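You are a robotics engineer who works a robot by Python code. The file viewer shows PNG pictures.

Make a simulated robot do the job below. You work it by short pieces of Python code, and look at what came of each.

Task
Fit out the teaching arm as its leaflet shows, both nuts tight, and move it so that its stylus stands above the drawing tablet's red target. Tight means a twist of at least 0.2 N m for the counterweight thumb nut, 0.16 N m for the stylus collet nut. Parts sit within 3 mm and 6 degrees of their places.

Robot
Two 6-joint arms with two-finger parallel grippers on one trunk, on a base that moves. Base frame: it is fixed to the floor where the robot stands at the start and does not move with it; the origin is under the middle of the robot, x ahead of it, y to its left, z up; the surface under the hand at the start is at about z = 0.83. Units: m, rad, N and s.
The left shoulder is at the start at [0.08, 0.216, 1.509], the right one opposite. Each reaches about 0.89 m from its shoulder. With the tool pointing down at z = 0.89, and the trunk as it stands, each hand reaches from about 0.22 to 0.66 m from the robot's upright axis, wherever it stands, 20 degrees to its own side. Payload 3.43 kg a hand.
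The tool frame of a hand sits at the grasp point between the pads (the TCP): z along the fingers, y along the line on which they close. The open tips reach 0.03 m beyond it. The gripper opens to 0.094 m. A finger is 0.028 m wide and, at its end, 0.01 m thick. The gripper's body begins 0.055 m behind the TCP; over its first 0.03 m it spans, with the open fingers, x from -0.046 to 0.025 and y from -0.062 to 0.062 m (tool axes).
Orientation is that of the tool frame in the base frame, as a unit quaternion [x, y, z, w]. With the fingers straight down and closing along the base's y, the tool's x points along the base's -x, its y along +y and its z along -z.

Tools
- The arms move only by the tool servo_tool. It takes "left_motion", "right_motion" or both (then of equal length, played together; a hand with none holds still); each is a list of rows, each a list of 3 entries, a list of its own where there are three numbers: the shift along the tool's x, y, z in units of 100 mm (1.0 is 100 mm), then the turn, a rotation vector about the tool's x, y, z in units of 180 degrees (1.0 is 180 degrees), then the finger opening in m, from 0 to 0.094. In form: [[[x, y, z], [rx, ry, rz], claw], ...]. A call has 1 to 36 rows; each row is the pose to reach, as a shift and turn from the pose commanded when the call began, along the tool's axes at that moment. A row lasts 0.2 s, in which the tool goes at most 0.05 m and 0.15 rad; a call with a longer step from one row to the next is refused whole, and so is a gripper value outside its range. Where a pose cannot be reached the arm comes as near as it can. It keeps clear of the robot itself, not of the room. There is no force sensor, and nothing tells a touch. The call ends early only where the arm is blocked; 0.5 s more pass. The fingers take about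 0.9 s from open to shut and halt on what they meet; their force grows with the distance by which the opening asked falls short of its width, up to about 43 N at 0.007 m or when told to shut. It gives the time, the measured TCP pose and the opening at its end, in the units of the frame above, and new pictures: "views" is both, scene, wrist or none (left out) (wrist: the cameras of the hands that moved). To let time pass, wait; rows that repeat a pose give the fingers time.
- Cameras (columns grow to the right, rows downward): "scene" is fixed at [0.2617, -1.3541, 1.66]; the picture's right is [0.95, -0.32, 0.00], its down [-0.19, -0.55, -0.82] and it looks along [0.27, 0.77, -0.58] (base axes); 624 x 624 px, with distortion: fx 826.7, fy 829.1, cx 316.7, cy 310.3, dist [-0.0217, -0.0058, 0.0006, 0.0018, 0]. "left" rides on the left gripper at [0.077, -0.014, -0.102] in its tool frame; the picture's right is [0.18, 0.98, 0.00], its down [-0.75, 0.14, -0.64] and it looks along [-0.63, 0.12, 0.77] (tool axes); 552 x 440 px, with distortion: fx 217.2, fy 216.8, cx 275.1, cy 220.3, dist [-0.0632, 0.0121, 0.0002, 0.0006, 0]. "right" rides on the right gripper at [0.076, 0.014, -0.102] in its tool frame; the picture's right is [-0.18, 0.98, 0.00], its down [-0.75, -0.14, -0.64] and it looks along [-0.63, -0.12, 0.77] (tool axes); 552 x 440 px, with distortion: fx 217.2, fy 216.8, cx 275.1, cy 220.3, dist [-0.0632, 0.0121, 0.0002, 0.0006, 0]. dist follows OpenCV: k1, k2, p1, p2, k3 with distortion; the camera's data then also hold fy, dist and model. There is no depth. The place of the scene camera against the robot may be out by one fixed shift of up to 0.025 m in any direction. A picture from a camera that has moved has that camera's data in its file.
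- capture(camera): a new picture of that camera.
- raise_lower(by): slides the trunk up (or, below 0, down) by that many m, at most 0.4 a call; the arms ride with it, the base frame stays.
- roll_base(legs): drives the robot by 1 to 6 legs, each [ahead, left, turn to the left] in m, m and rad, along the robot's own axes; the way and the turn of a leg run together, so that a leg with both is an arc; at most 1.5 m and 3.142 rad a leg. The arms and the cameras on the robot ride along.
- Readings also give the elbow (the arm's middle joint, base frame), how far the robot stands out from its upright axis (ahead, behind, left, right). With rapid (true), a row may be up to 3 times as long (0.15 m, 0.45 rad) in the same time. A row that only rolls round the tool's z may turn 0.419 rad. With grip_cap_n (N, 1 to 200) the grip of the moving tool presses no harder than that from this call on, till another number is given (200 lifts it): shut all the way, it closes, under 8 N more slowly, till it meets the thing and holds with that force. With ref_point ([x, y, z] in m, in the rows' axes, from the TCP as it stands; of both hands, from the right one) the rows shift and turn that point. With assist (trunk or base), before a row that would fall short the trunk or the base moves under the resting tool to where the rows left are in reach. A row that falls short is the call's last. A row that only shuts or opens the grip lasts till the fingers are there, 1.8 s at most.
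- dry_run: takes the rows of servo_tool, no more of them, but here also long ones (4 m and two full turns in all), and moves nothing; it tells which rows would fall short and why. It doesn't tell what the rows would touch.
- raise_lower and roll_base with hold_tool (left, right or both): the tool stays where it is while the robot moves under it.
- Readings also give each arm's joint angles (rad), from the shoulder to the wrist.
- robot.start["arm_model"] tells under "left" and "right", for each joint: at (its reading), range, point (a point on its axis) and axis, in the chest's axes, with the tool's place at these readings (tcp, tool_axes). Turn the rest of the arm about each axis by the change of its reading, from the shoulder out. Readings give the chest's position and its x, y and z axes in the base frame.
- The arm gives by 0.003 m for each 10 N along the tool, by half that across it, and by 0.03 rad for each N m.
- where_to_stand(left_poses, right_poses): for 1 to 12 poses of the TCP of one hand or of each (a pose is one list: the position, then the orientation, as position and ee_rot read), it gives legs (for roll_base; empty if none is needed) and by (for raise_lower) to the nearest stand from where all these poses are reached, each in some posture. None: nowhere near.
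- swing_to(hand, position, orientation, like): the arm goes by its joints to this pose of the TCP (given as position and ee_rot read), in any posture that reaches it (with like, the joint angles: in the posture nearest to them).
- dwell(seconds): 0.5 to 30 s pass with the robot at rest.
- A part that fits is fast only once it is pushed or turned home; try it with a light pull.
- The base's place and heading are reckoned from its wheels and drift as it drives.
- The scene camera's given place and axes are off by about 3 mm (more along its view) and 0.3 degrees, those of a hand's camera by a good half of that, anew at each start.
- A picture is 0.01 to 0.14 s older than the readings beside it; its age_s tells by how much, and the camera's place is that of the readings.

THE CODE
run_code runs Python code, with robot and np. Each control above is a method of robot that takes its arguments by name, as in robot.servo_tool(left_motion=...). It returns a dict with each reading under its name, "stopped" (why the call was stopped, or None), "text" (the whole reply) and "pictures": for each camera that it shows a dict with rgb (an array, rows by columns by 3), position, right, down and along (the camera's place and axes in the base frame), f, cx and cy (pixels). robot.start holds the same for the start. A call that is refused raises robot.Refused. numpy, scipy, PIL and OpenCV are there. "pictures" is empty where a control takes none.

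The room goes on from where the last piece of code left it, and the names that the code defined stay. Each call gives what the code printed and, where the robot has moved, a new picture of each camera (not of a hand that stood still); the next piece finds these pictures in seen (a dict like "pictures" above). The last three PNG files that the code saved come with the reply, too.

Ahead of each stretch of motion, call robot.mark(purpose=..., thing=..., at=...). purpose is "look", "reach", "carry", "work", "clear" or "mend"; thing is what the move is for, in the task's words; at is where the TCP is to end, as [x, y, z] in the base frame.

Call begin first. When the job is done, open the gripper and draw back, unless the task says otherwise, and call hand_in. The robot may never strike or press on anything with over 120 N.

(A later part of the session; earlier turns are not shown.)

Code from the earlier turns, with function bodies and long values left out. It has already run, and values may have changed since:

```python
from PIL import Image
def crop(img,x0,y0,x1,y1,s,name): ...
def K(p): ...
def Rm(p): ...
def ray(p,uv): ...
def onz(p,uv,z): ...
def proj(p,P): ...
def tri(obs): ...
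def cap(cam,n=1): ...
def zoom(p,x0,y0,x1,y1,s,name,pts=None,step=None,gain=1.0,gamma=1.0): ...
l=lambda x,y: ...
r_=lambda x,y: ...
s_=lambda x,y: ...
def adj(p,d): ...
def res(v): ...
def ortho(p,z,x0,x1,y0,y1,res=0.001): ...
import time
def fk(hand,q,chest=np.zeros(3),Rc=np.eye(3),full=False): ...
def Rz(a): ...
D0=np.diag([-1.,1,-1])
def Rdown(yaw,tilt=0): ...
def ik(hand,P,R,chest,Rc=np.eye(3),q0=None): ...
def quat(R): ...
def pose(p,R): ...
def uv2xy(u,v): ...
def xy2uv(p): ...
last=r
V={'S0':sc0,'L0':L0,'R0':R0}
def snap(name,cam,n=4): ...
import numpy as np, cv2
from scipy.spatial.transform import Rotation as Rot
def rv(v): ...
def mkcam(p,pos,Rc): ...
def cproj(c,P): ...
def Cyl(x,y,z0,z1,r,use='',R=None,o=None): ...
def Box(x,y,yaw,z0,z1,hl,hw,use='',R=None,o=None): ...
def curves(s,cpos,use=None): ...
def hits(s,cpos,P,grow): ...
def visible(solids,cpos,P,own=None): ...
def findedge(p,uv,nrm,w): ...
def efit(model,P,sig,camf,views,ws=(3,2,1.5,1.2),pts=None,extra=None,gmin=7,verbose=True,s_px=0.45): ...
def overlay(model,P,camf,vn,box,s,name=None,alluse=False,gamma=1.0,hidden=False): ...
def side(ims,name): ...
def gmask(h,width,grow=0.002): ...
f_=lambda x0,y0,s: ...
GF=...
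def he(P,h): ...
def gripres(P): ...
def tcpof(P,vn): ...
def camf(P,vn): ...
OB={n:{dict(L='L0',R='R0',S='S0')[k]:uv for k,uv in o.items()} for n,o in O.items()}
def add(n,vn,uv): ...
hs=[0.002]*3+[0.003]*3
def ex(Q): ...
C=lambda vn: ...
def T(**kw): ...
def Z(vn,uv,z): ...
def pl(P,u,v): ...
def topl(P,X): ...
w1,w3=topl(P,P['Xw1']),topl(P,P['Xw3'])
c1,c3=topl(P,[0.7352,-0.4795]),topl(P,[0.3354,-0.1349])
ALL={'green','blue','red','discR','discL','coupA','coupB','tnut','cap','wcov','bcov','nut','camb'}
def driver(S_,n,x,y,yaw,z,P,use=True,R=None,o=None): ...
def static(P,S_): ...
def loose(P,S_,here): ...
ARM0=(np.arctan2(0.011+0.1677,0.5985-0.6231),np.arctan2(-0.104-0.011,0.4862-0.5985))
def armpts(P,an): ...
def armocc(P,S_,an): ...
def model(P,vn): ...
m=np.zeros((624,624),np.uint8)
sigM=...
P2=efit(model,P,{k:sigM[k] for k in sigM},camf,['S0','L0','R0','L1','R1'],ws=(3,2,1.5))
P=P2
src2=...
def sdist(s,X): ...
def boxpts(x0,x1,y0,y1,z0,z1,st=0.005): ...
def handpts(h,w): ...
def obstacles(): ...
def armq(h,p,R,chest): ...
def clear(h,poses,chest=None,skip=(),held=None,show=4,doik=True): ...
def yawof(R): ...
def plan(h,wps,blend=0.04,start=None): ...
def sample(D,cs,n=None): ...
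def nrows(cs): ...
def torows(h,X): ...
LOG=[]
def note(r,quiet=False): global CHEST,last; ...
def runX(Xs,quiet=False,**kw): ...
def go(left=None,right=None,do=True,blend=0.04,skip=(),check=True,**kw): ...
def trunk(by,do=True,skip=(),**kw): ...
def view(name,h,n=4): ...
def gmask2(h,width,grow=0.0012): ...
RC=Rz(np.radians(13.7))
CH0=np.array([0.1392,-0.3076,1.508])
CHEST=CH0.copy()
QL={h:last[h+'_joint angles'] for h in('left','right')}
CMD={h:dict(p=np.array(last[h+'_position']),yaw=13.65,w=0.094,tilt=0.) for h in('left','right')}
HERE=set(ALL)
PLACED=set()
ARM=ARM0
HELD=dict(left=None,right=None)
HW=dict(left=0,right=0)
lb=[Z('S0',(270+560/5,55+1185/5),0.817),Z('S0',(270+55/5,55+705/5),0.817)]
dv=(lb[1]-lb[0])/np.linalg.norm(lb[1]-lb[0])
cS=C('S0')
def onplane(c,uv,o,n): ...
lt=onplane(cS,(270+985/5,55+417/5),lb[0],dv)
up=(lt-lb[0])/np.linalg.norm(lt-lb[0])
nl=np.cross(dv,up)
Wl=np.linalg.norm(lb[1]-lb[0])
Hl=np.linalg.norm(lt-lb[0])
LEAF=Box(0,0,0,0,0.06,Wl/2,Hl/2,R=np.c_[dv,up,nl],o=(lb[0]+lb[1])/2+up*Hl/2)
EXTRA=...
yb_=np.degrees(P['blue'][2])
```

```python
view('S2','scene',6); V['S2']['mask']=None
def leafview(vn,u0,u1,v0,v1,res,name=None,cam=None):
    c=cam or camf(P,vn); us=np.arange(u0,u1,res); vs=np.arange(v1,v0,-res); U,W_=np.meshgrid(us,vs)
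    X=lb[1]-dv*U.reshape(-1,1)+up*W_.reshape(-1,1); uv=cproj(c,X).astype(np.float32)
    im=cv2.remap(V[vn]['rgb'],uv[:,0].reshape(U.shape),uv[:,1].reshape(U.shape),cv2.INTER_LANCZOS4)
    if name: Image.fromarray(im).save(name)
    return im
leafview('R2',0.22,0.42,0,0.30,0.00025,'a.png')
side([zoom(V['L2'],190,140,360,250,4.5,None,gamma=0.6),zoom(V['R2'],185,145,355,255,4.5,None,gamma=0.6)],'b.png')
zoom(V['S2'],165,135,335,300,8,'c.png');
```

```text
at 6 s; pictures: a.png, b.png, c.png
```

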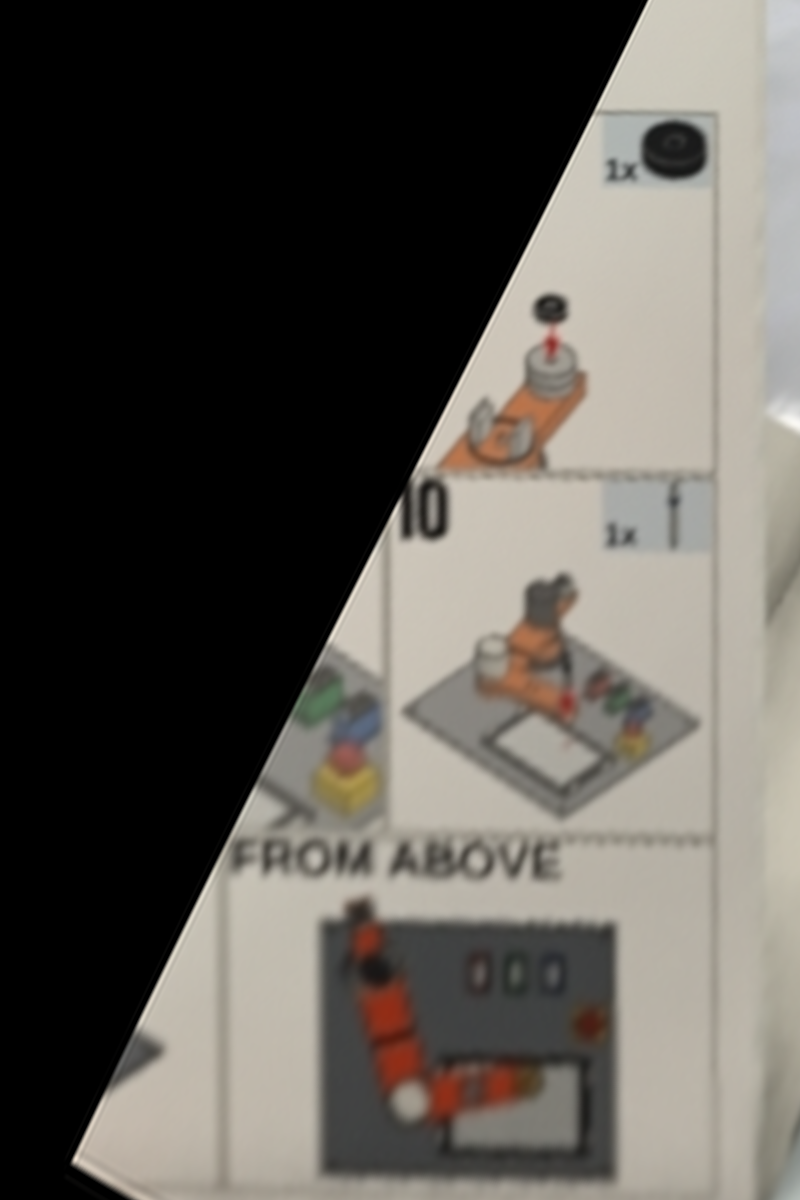

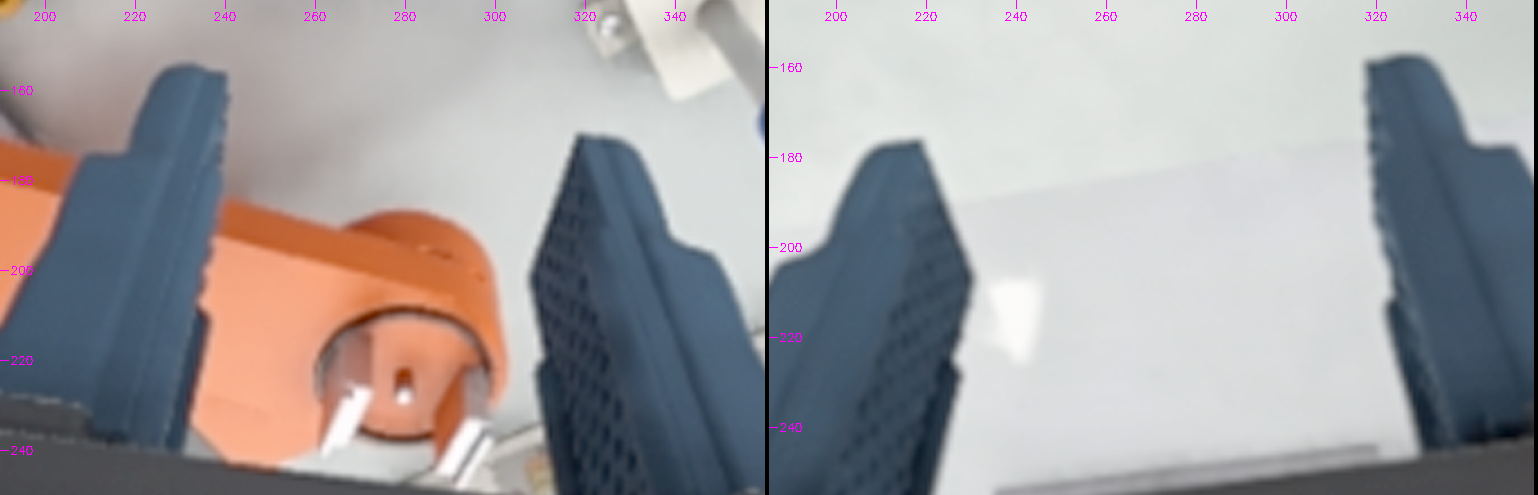

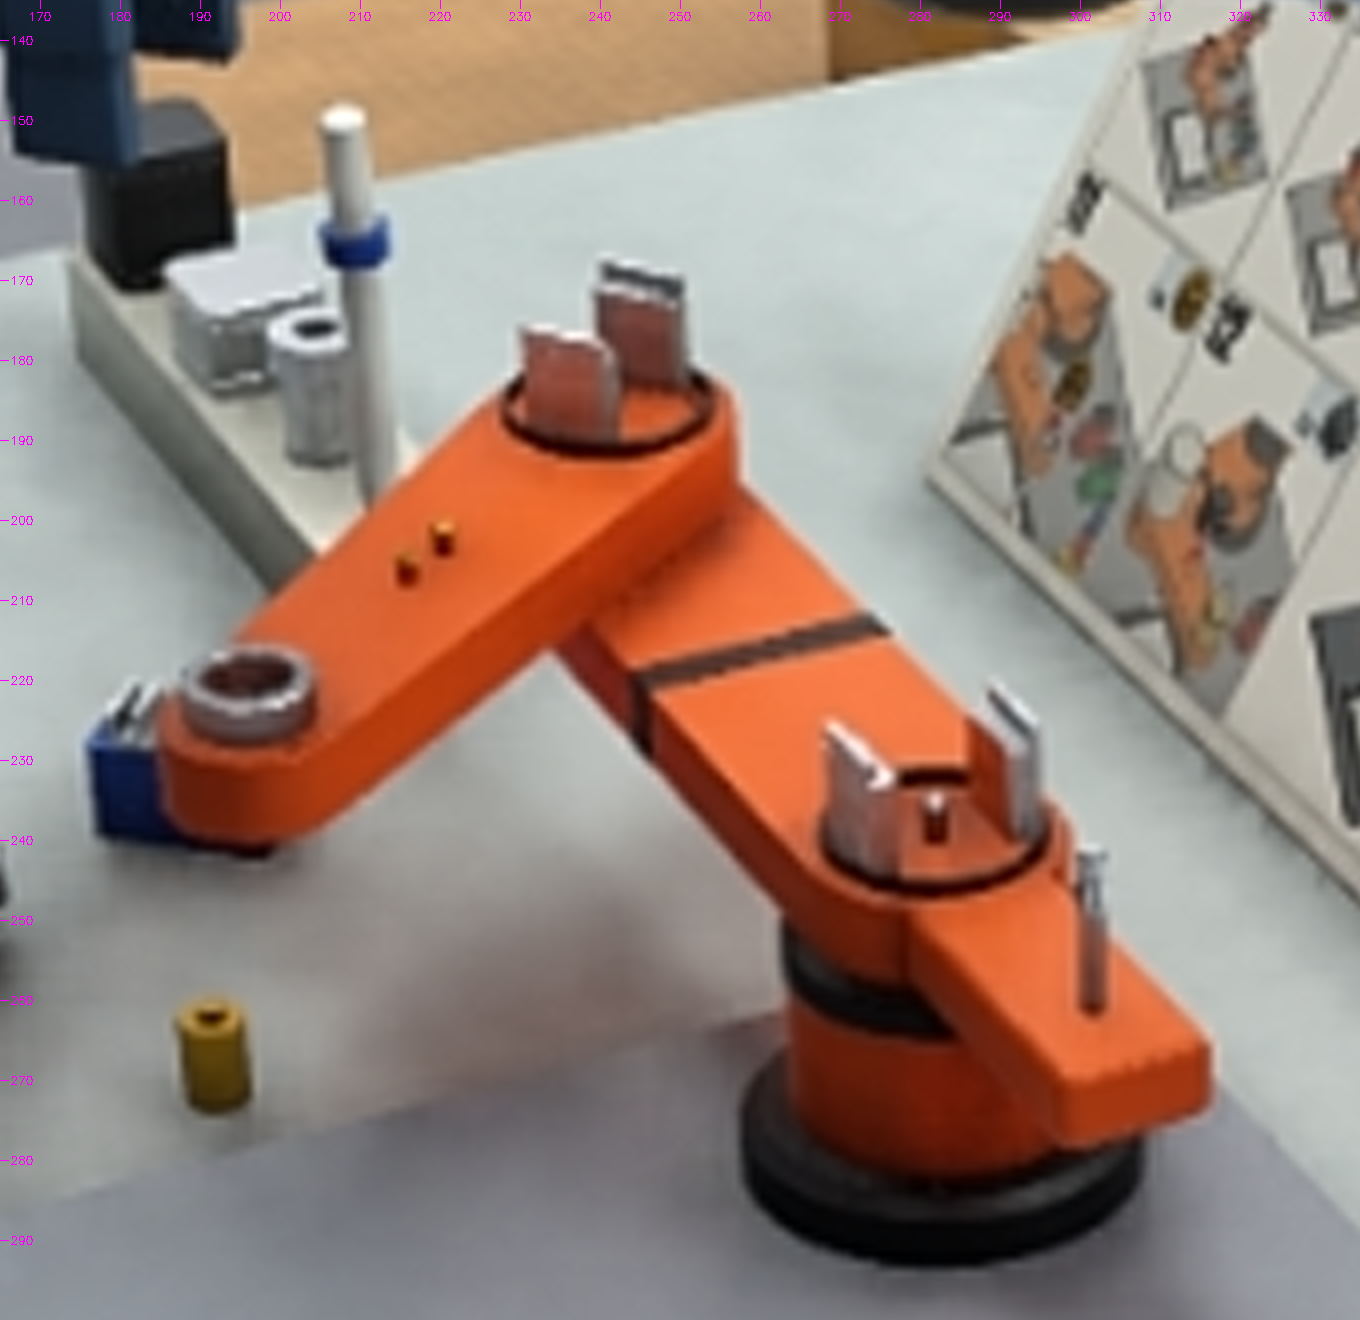

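```python
g1_=f_(190,140,4.5); g2_=f_(185,145,4.5)
GF2=[('left',0.0501,dict(nm=g1_(228,73),np_=g1_(579,133),fp=g1_(530,278))),('right',0.0649,dict(nm=g2_(152,140),fm=g2_(205,281),np_=g2_(596,62)))]
P['pad']=0.0
def gripres(P):
    xs,zs,y1,y2,hx,xc,yc,zc,zt_=P['grip']; out=[]
    for h,w,F in [(h,0.0939,GF[h]) for h in GF]+GF2:
        w=w/2+P['pad']
        G=dict(s1=[xs,-y2,zs],s2=[xs,-y1,zs],s3=[xs,y1,zs],s4=[xs,y2,zs],nm=[hx,-w,zt_],fm=[-hx,-w,zt_],np_=[hx,w,zt_],fp=[-hx,w,zt_],cm=[xc,-yc,zc],cp=[xc,yc,zc])
        c=mkcam(V['L0'],*he(P,h)); ks=list(F); uv=cproj(c,np.array([G[k] for k in ks]))
        for k,q in zip(ks,uv): out+=list((q-F[k])/(0.3 if k[0]=='s' else 0.5 if k[0]!='c' else 0.8))
    return np.array(out)
sb=f_(165,135,8)
for n,uv in dict(cp1=sb(406,558),cp2=sb(442,526),shaft1=sb(934,802),stud=sb(1091,851),ring=sb(249,678)).items(): add(n,'S2',uv)
add('shaft2','L2',g1_(404,396))
for n in('stud','shaft1','ring'): OB[n].pop('S0')
keepn=['r1','r2','g1','g2','b1','b2','ypin','shaft1','shaft2','stud','ring','cp1','cp2','scr1','scr2']
def mkpts(): return [(vn,(lambda Q,n=n:Q['X'+n]),uv,0.3) for n in keepn for vn,uv in OB[n].items()]
def ex(Q):
    z2=np.array([Q['X'+n][2] for n in('r1','r2','g1','g2','b1','b2')])
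    pri=[Q['he_'+h]/np.array(hs) for h in('left','right')]+[Q[k]/np.array(dsp) for k in Q if k.startswith('d:')]
    return np.r_[gripres(Q),(z2-z2.mean())/1e-4,(Q['grip'][8]-0.03)/0.0003,np.concatenate(pri)]
dsp=[0.001]*3+[0.003]*3
m=np.zeros((624,624),np.uint8); m[:165,:]=1; V['S2']['mask']=m>0
vs=['S2','L0','R0','L1','R1','L2','R2']
sg=dict(sigM,he_left=0.02,he_right=0.02,odo=0.02,sc=0.02,grip=0.01,pad=0.001)
for vn in vs[1:]: sg['d:'+vn]=0.02
for n in keepn: sg['X'+n]=0.02
t0=time.time()
P3=efit(model,P,sg,camf,vs,ws=(3,1.5,1.2),pts=mkpts(),extra=ex); print(time.time()-t0)
overlay(model,P3,camf,'L2',(0,0,552,300),2.9,'a.png');overlay(model,P3,camf,'R2',(110,10,380,150),5.5,'b.png');
```

```text
{'S2': (1031, 0.14), 'L0': (492, 0.16), 'R0': (377, 0.11), 'L1': (317, 0.11), 'R1': (416, 0.2), 'L2': (435, 0.14), 'R2': (209, 0.17)}
  pl [ 0.6484 -0.3564  0.1397] +- [0.55 0.48 1.42]
  zt 0.8168 +- [0.83]
  zs 0.8322 +- [0.83]
  zy 0.8532 +- [0.82]
  zw 0.836 +- [0.82]
  sock [ 0.05   -0.0498  0.0257  0.013 ] +- [0.15 0.13 0.06 0.05]
  yb [-0.066  -0.0998  0.0215] +- [0.16 0.2  0.06]
  wh [-0.18    0.0003  0.0553  0.0855] +- [0.27 0.2  0.1  0.14]
  tg [-0.1462 -0.0139  0.0091  0.0065] +- [0.26 0.22 0.1  2.  ]
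  drv [0.0227 0.0092 0.0271 0.0148 0.0075 0.033 ] +- [0.07 0.06 0.19 0.01 0.01 0.01]
  green [ 0.7784 -0.5594 -1.147 ] +- [0.69 0.63 5.87]
  blue [ 0.4956  0.0465 -0.5568] +- [0.66 0.63 5.25]
  red [ 0.3949 -0.0644  1.4213] +- [0.65 0.62 4.81]
  disc [0.0186 0.0114 0.0031] +- [0.06 0.17 0.1 ]
  discR [ 0.6759 -0.6013] +- [0.68 0.65]
  discL [0.4391 0.2385] +- [0.82 0.88]
  coup [0.0077 0.0211 0.003 ] +- [0.04 0.15 0.15]
  coupA [ 0.4753 -0.0761] +- [0.6  0.56]
  coupB [ 0.89   -0.4984] +- [0.73 0.63]
  tn [0.0127 0.0061 0.0134 0.003 ] +- [0.07 0.26 0.2  0.2 ]
  tnut [ 0.7891 -0.3039] +- [0.6 0.5]
  capd [0.0175 0.0132 0.0201 0.0084] +- [0.07 0.26 0.2  0.38]
  cap [ 0.8676 -0.4028] +- [0.67 0.56]
  wcov [ 0.3153 -0.0414  0.0286  0.0538] +- [0.72 0.69 0.12 0.26]
  bcov [ 0.5655 -0.6847  0.0285  0.0667] +- [0.74 0.74 0.08 0.22]
  nut [0.3646 0.1731 0.0187 0.0306] +- [0.81 0.87 0.13 0.28]
  camb [ 0.4213  0.013  -0.1223  0.0148  0.0147  0.03  ] +- [0.67 0.63 6.82 0.07 0.08 0.24]
  he_left [-0.0031 -0.0008 -0.0001 -0.0022 -0.0021  0.005 ] +- [0.44 0.2  0.71 1.08 1.41 1.31]
  he_right [ 0.      0.0034  0.0005  0.0002  0.0001 -0.0008] +- [0.45 0.24 0.71 1.13 1.47 1.32]
  odo [-0.001   0.0026  0.0008] +- [1.   1.4  2.04]
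  sc [ 0.008  -0.011  -0.0183 -0.0004 -0.0003 -0.0038] +- [1.62 1.59 1.39 0.5  0.61 1.19]
  grip [ 0.0237 -0.0628  0.0216  0.0393  0.0133  0.023   0.0471 -0.054   0.03  ] +- [0.46 0.63 0.21 0.38 0.13 0.68 0.65 0.78 0.29]
  pad 0.0009 +- [0.23]
  d:L0 [-0.0002 -0.0002 -0.0003  0.0019  0.0001 -0.0008] +- [0.84 0.78 0.46 1.25 1.47 1.99]
  d:R0 [ 0.0002  0.0002 -0.0014 -0.0008 -0.0011  0.    ] +- [0.84 0.78 0.47 1.29 1.82 1.98]
  d:L1 [-0.0004 -0.0002 -0.     -0.0001 -0.0001 -0.0002] +- [0.52 0.55 0.43 1.37 1.55 1.48]
  d:R1 [-0.0002  0.0004  0.0003 -0.0004 -0.0015 -0.0003] +- [0.64 0.66 0.5  1.49 1.66 1.48]
  d:L2 [-0.      0.001   0.0028 -0.0011 -0.0004 -0.002 ] +- [0.66 0.66 0.48 1.29 1.86 1.48]
  d:R2 [ 0.0012 -0.0007 -0.0017 -0.0029  0.0015  0.0021] +- [0.68 0.67 0.5  2.17 2.33 1.57]
  Xr1 [ 0.6277 -0.3086  0.8385] +- [0.58 0.52 0.84]
  Xr2 [ 0.6554 -0.3048  0.8385] +- [0.61 0.55 0.84]
  Xg1 [ 0.6345 -0.3583  0.8385] +- [0.59 0.52 0.84]
  Xg2 [ 0.6623 -0.3544  0.8385] +- [0.59 0.53 0.84]
  Xb1 [ 0.6412 -0.4074  0.8385] +- [0.6  0.55 0.84]
  Xb2 [ 0.669  -0.4036  0.8385] +- [0.61 0.54 0.84]
  Xypin [ 0.5967 -0.4643  0.8633] +- [0.63 0.65 1.05]
  Xshaft1 [ 0.6221 -0.168   0.918 ] +- [0.59 0.53 0.89]
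  Xshaft2 [0.5971 0.01   0.9406] +- [0.67 0.62 0.88]
  Xstud [ 0.6326 -0.2454  0.9465] +- [0.58 0.52 0.86]
  Xring [ 0.4855 -0.1051  0.9402] +- [0.63 0.63 0.92]
  Xcp1 [ 0.5323 -0.0567  0.9377] +- [0.61 0.58 0.87]
  Xcp2 [ 0.5435 -0.0451  0.9377] +- [0.62 0.59 0.87]
  Xscr1 [ 0.4031 -0.5114  0.8273] +- [ 1.04  5.61 19.2 ]
  Xscr2 [ 0.7197 -0.4677  0.827 ] +- [0.68 0.61 0.95]
63.9035062789917
at 6 s; pictures: a.png, b.png
```

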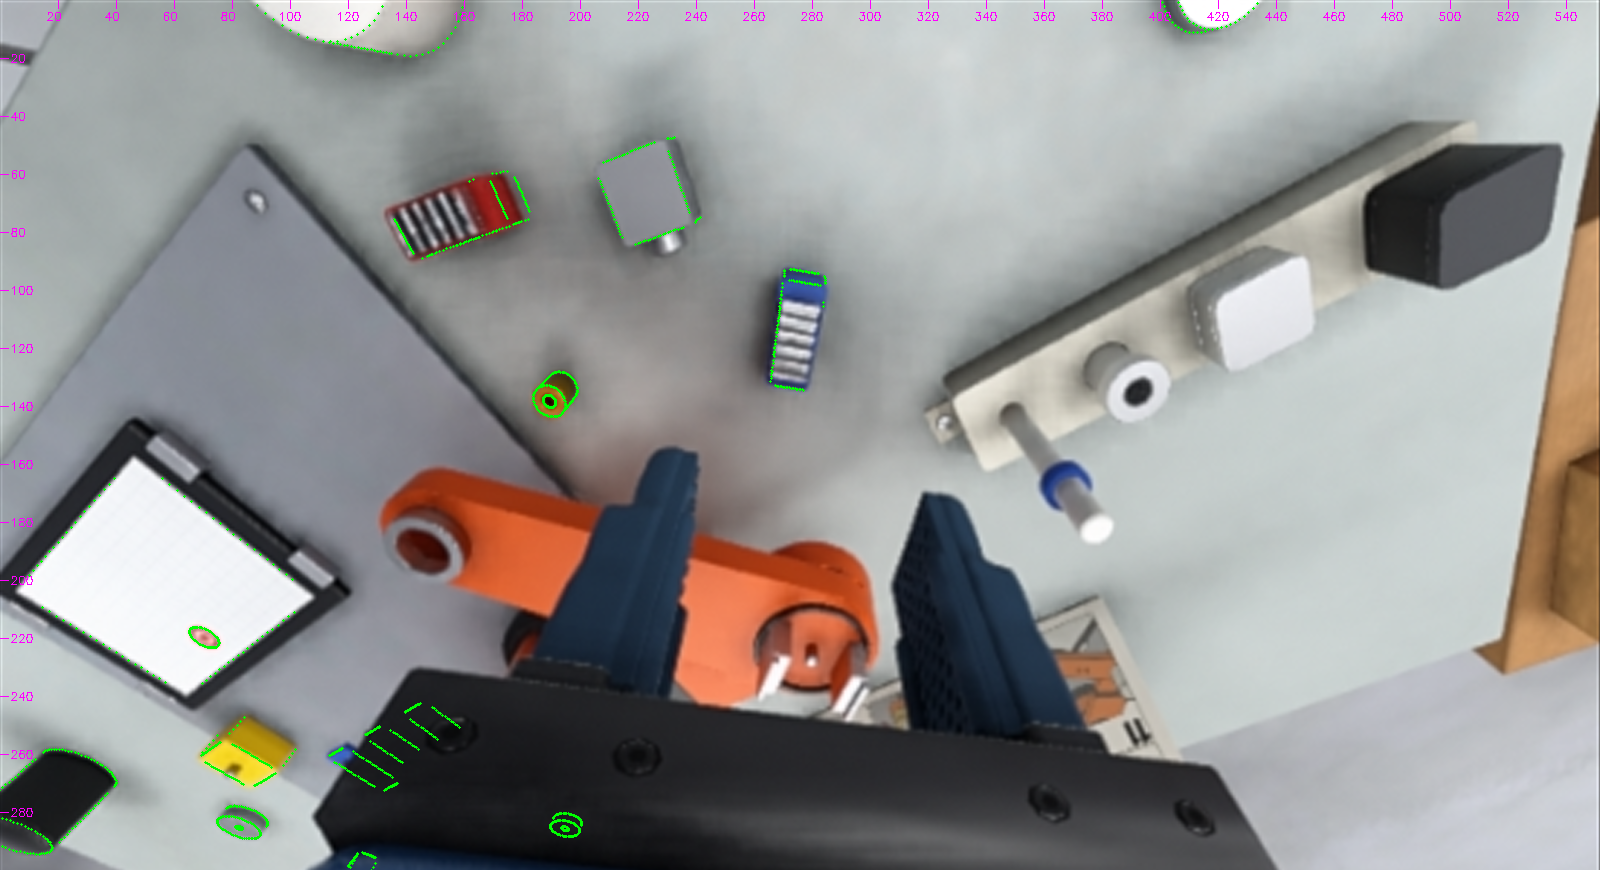

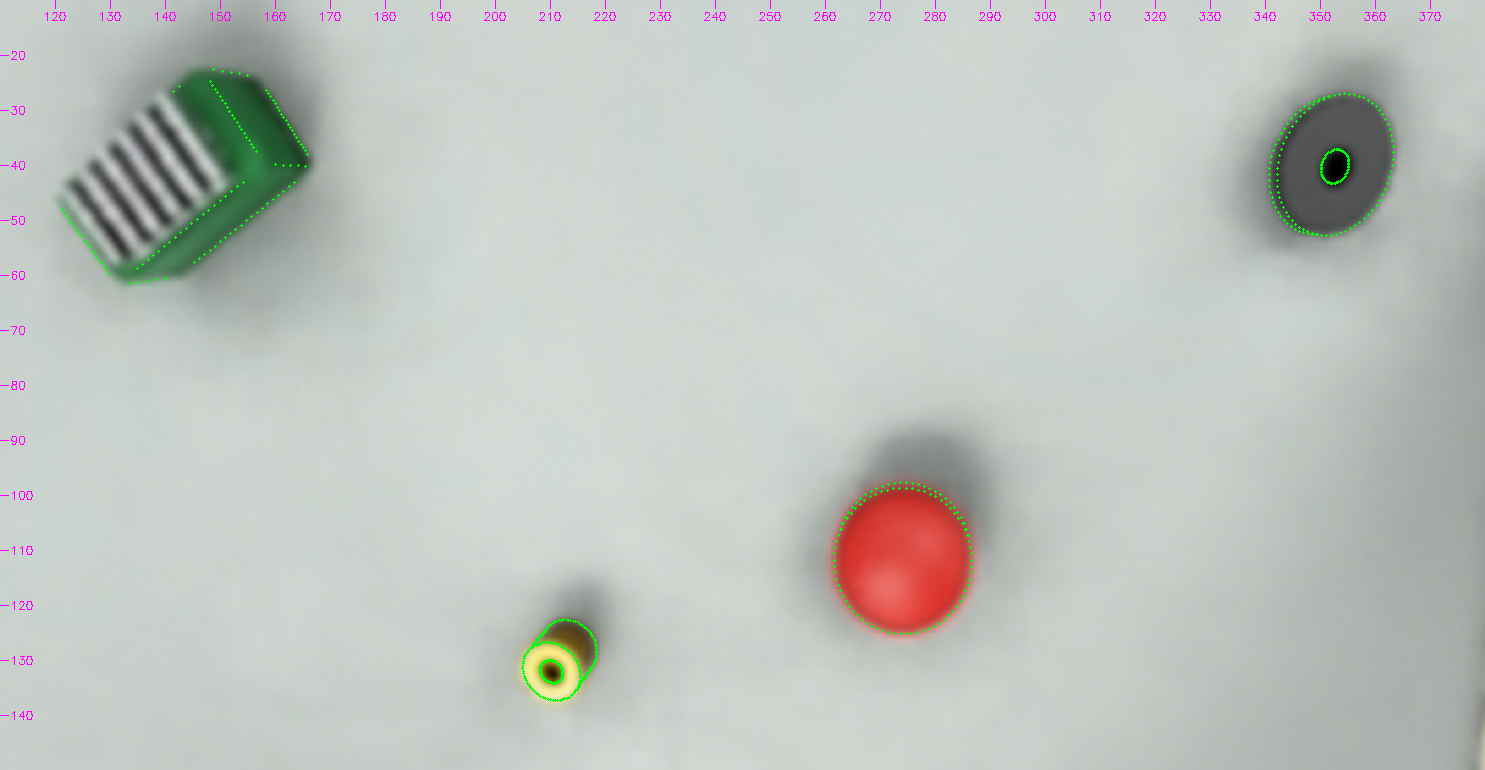

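```python
P=P3
P['red']=P['red']+np.r_[-0.003*np.cos(P['red'][2]),-0.003*np.sin(P['red'][2]),0]
P=efit(model,P,dict(red=[0.003,0.003,0.05]),camf,['S2','L2'],ws=(2,1.5,1.2))
trunk(-0.172)
view('L3','left');view('R3','right');
```

```text
{'S2': (1022, 0.14), 'L2': (442, 0.13)}
  red [ 0.3943 -0.0684  1.425 ] +- [0.08 0.13 4.33]
left clear(mm): [('finger', 'blue', np.float64(14.5), 4), ('finger', 'bluef', np.float64(16.2), 4), ('finger', 'table', np.float64(19.2), 4), ('body', 'a2', np.float64(21.8), 4)]
right clear(mm): [('finger', 'cap', np.float64(29.0), 4), ('finger', 'caps', np.float64(39.8), 4), ('finger', 'table', np.float64(45.2), 4), ('finger', 'coupB', np.float64(53.0), 4)]
t 9.0 stopped None trunk 0.172
L cmd [0.4963 0.0471 0.866 ] yaw -33.5 | meas-cmd mm [-0.2 -0.7 18.1] mrad [ 30.8 -15.5   2.1] w 0.0500
R cmd [ 0.8683 -0.4031  0.892 ] yaw 8.0 | meas-cmd mm [-2.  -4.1  1.9] mrad [ 2.4 -5.8  4.6] w 0.0648
at 9 s; pictures: scene, right, left
```

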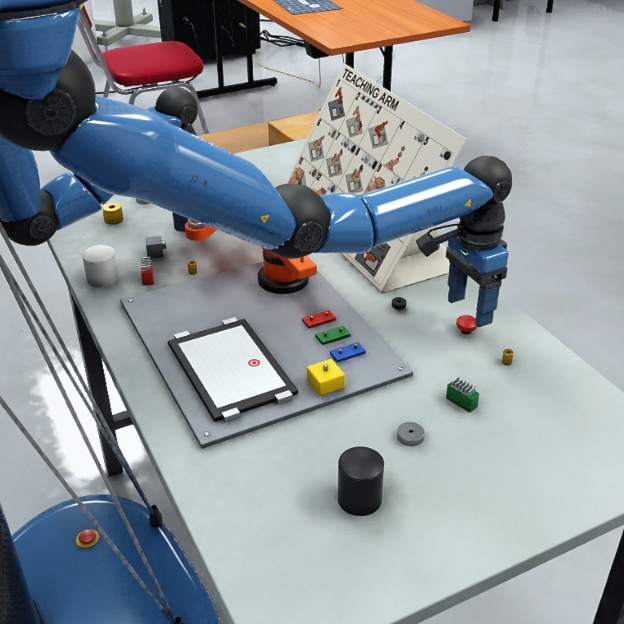

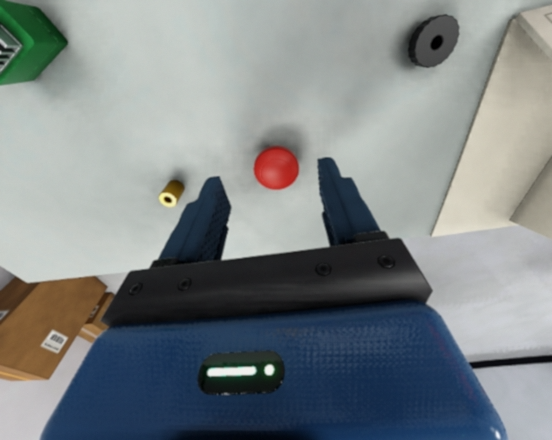

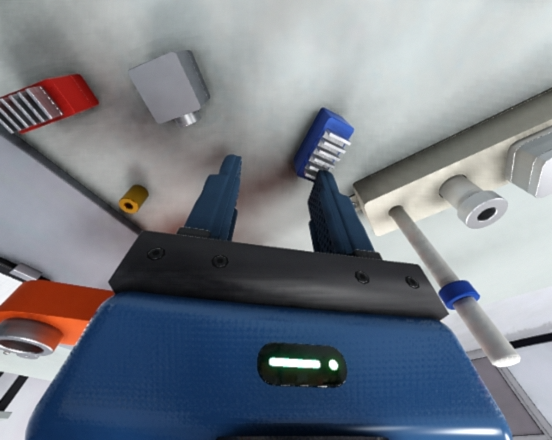

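```python
print(last['text'])
V['L3']['tcp']=(V['L3']['read'],Rot.from_quat(V['L3']['readq']).as_matrix())
print(V['L3']['position'],C('L3')['position'])
overlay(model,P,camf,'L3',(0,0,552,440),2.6,'a.png')
view('S3','scene'); zoom(V['S3'],0,60,330,330,4.5,'b.png')
print(fk('left',QL['left'],CHEST,RC,True))
```

```text
time_s: 9.0
left_position: [0.4961, 0.0464, 0.8841]
left_ee_rot: [0.287, 0.958, 0.017, 0.003]
left_width: 0.05
left_joint angles: [0.124, 0.038, 0.0, 1.997, -0.024, -2.012, -0.956]
left_elbow: [0.2155, -0.064, 0.9765]
right_position: [0.8663, -0.4072, 0.8939]
right_ee_rot: [-0.072, 0.997, 0.001, 0.003]
right_width: 0.0648
right_joint angles: [0.08, 0.805, 0.0, 0.824, 0.0, -1.625, 0.016]
right_elbow: [0.5547, -0.4576, 1.1148]
trunk travel left (down, up): [-0.668, 0.172]
robot x, y, heading: [0.1405, -0.3091, 0.241]
stands out: [0.729, 0.391, 0.365, 0.36]
chest position: [0.1375, -0.3127, 1.3398]
chest axes: [[0.9716, 0.2367, 0.0031], [-0.2367, 0.9716, 0.0016], [-0.0027, -0.0023, 1.0]]
[0.4211 0.075  0.9872] [0.4247 0.0715 0.986 ]
(array([0.4968, 0.0515, 0.8835]), array([[-0.8352,  0.5498,  0.014 ],
       [ 0.55  ,  0.8347,  0.0285],
       [ 0.004 ,  0.0315, -0.9995]]), array([[ 0.1654, -0.0791,  1.4419],
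       [ 0.1654, -0.0791,  1.34  ],
       [ 0.1693, -0.0776,  1.2313],
       [ 0.213 , -0.0611,  0.9792],
       [ 0.3135, -0.0229,  0.9916],
       [ 0.4939,  0.0457,  1.0884],
       [ 0.4948,  0.0477,  1.0184]]))
at 9 s; pictures: a.png, b.png
```

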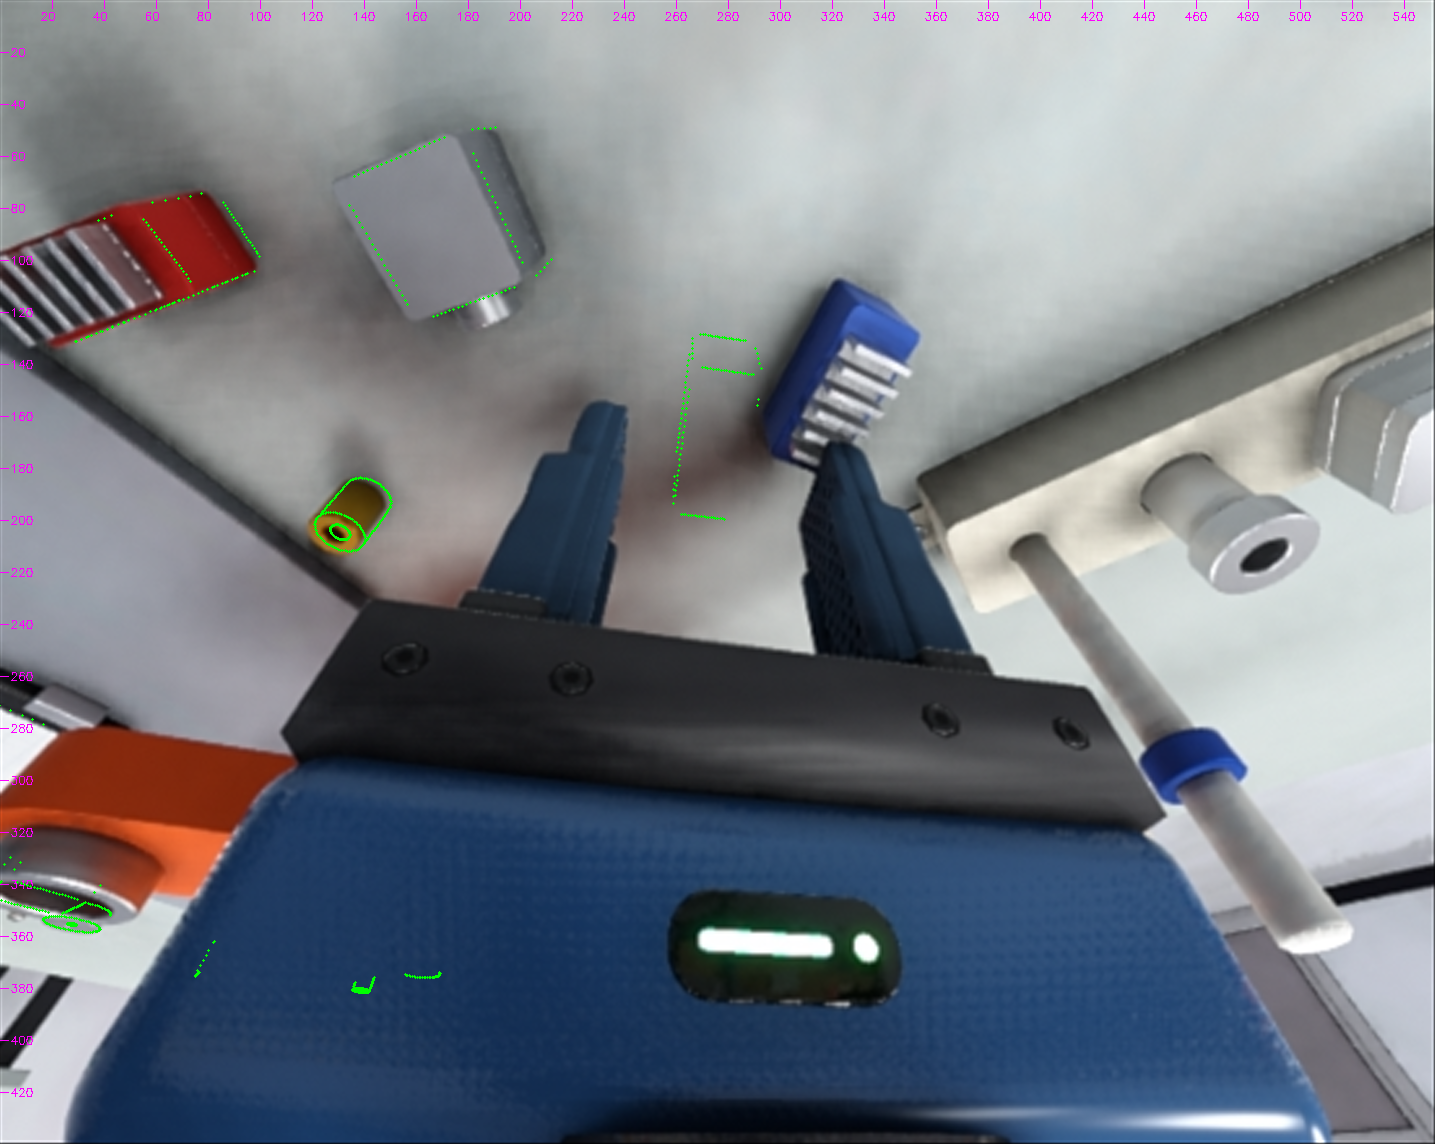

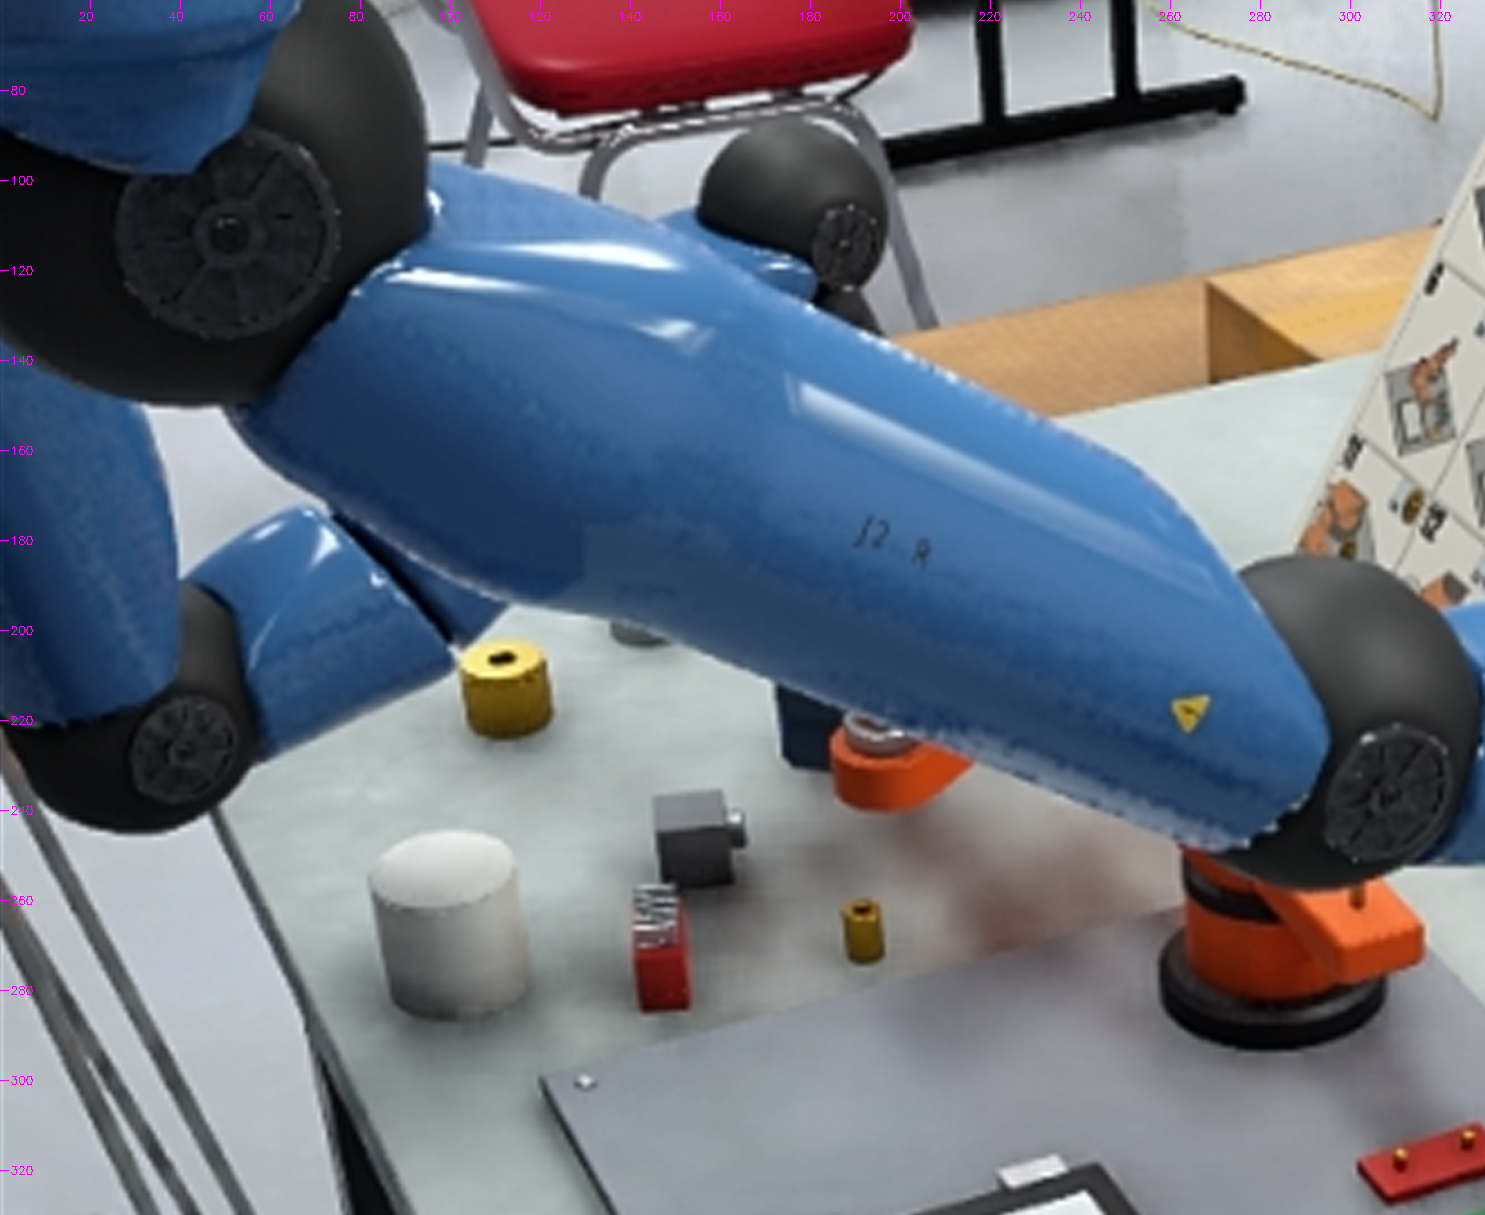

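```python
V['L3']['here']=ALL-{'blue'}
P=efit(model,P,{'d:L3':[0.002]*3+[0.005]*3},camf,['L3'],ws=(4,2,1.5))
zoom(V['L3'],280,95,370,195,10,'a.png')
q=f_(0,0,2.6)
print([Z('L3',q(*u),P['zt']) for u in((836,279),(762,430))],[Z('L3',q(*u),P['zt']+0.027) for u in((859,303),(921,334))])
V['R3']['tcp']=(V['R3']['read'],Rot.from_quat(V['R3']['readq']).as_matrix())
P=efit(model,P,{'d:R3':[0.002]*3+[0.005]*3},camf,['R3'],ws=(4,2,1.5))
overlay(model,P,camf,'R3',(0,0,552,250),2.8,'b.png');
side([zoom(V['S2'],170,200,330,300,5,None),zoom(V['S3'],170,200,330,300,5,None)],'c.png')
```

```text
{'L3': (228, 0.41)}
  d:L3 [ 0.0006  0.0016 -0.0011 -0.0034  0.0015 -0.0008] +- [0.08 0.09 0.25 0.76 1.57 0.4 ]
[array([0.4742, 0.0947, 0.8168]), array([0.5088, 0.0602, 0.8168])] [array([0.4736, 0.0949, 0.8438]), array([0.4868, 0.1075, 0.8438])]
{'R3': (185, 0.24)}
  d:R3 [-0.      0.001  -0.003  -0.0061  0.0062 -0.0028] +- [0.11 0.1  0.1  0.86 1.43 0.29]
at 9 s; pictures: a.png, b.png, c.png
```

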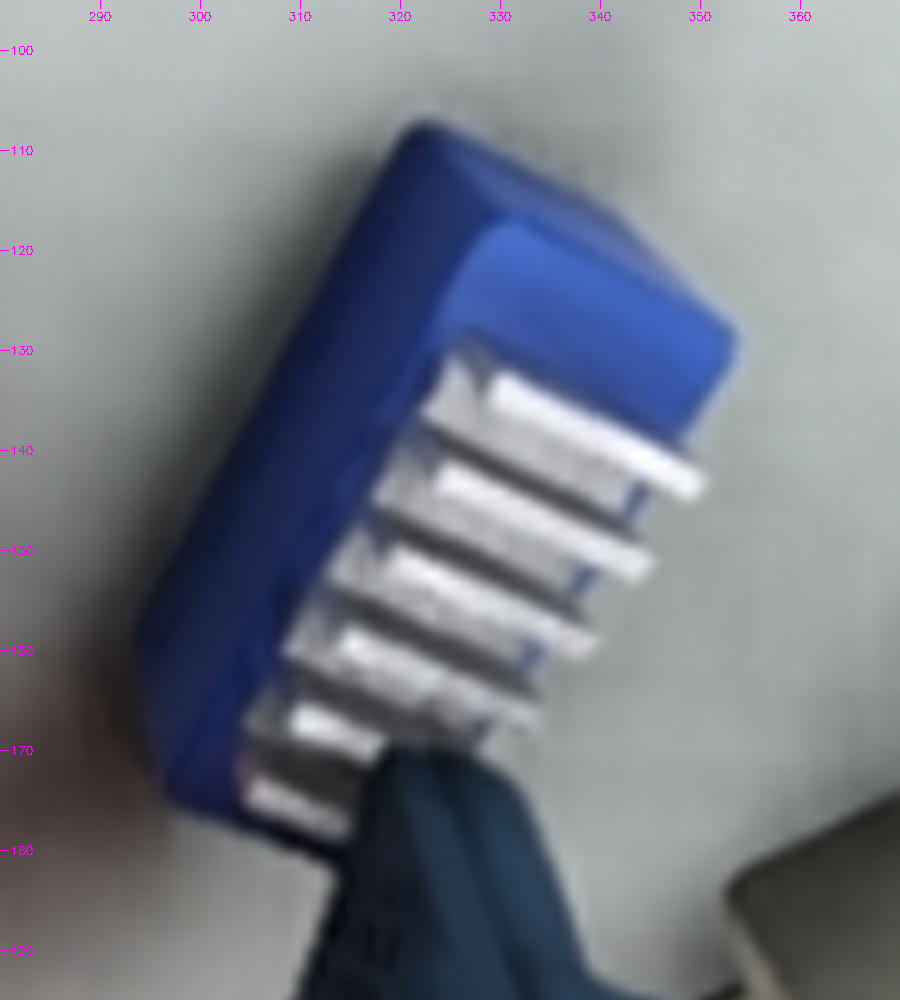

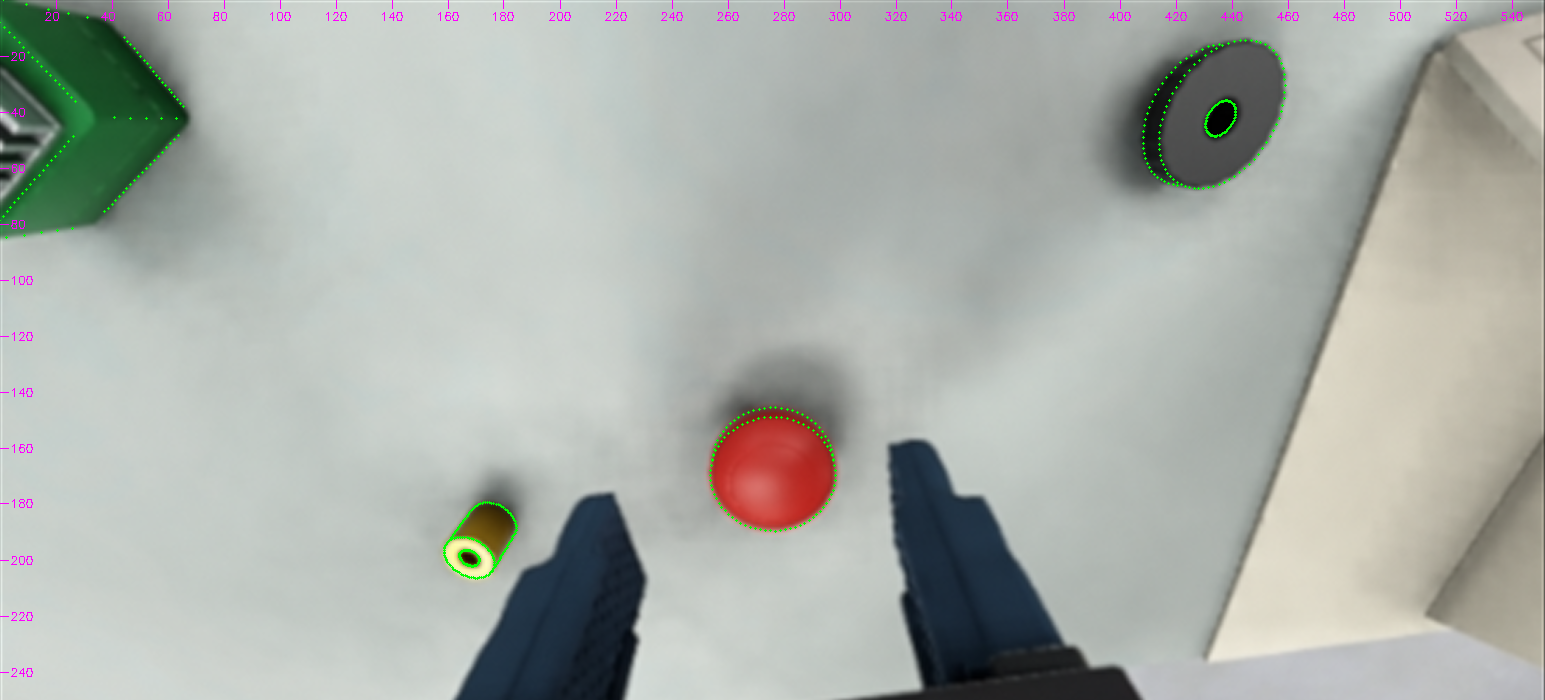

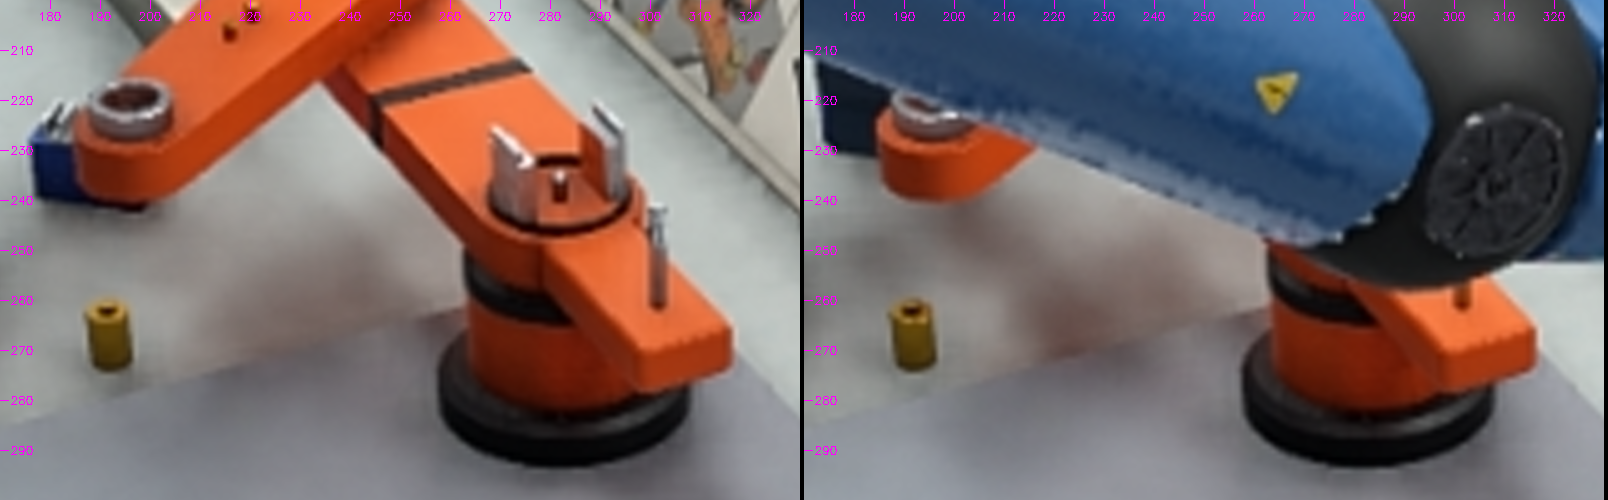

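```python
TAZ=22.
def Rdown(yaw,tilt=0):
    a_=np.radians(TAZ)
    return Rot.from_rotvec(np.array([np.sin(a_),-np.cos(a_),0])*np.radians(tilt)).as_matrix()@Rz(np.radians(yaw))@D0
P['drv'][5]=0.036
V['L3']['here']=set(ALL); P['blue0']=P['blue'].copy(); P['blue']=np.array([0.497,0.083,np.radians(-45)])
for vn in('S0','S1','S2','L0','L1','L2','R0','R1','R2'): V[vn]['here']=V[vn]['here']-{'blue'}
P=efit(model,P,dict(blue=[0.003,0.003,0.05]),camf,['L3'],ws=(3,2,1.5))
tv=np.array([np.cos(np.radians(22)),np.sin(np.radians(22)),0])
p0=CMD['left']['p'].copy()
w=[(p0+[0,0,0.032]-0.005*tv,-33.5,0.05,0.012,10),(np.r_[P['blue'][:2],0.908]-0.006*tv,-44,0.042,0.015,14)]
Xs=go(left=w,do=False,blend=0.008)
for x in Xs['left']: print(x.round(3),armq('left',x[:3],Rdown(x[3],x[5]),np.array([CH0[0],CH0[1],1.336]))[0].round(3))
```

```text
{'L3': (266, 0.4)}
  blue [ 0.4979  0.0834 -0.7418] +- [0.11 0.09 8.24]
left clear(mm): [('finger', 'bluef', np.float64(-4.1), 0), ('finger', 'blue', np.float64(-4.0), 0), ('finger', 'table', np.float64(22.1), 0), ('body', 'a2', np.float64(22.4), 0)]
rows 7 hands apart 0.584
every row is in reach
[  0.496   0.047   0.87  -33.479   0.05    1.123] [ 0.125  0.024  0.     1.98  -0.    -1.985 -0.949]
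[  0.494   0.046   0.879 -33.486   0.05    4.213] [ 0.125 -0.001  0.     2.039 -0.002 -1.965 -0.949]
[  0.493   0.046   0.89  -33.496   0.05    7.584] [ 0.124 -0.027  0.     2.101 -0.003 -1.941 -0.949]
[  0.492   0.052   0.9   -35.355   0.049  10.685] [ 0.142 -0.045  0.     2.145 -0.001 -1.915 -0.998]
[  0.492   0.065   0.903 -39.194   0.046  12.169] [ 0.18  -0.041  0.     2.151  0.008 -1.898 -1.1  ]
[  0.492   0.077   0.907 -42.718   0.043  13.512] [ 0.215 -0.037  0.     2.154  0.017 -1.882 -1.193]
[  0.492   0.081   0.908 -44.      0.042  14.   ] [ 0.228 -0.035  0.     2.155  0.021 -1.877 -1.226]
at 9 s; pictures: scene
```

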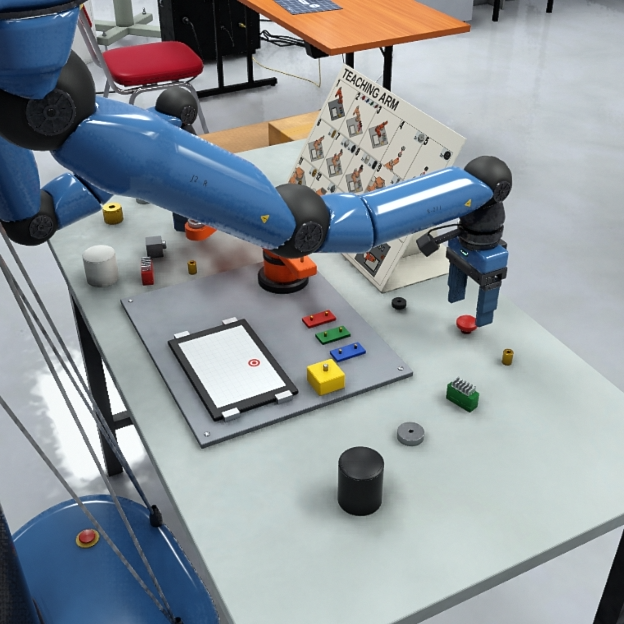

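```python
robot.mark(purpose='mend',thing='blue driver',at=[0.492,0.081,0.908])
go(left=w,blend=0.008,check=False)
print(last['chest position'],last['left_joint angles'])
view('L4','left');view('R4','right');
```

```text
t 10.6 stopped None trunk 0.172
L cmd [0.4923 0.0812 0.908 ] yaw -44.0 | meas-cmd mm [-0.4  0.4  2.5] mrad [ 0.8 -5.3 -0.7] w 0.0424
R cmd [ 0.8683 -0.4031  0.892 ] yaw 8.0 | meas-cmd mm [ 0.8 -2.6 -0.6] mrad [0.  0.  4.6] w 0.0648
[0.141, -0.3117, 1.34] [0.243, -0.038, 0.0, 2.159, 0.028, -1.874, -1.239]
at 11 s; pictures: scene, left
```

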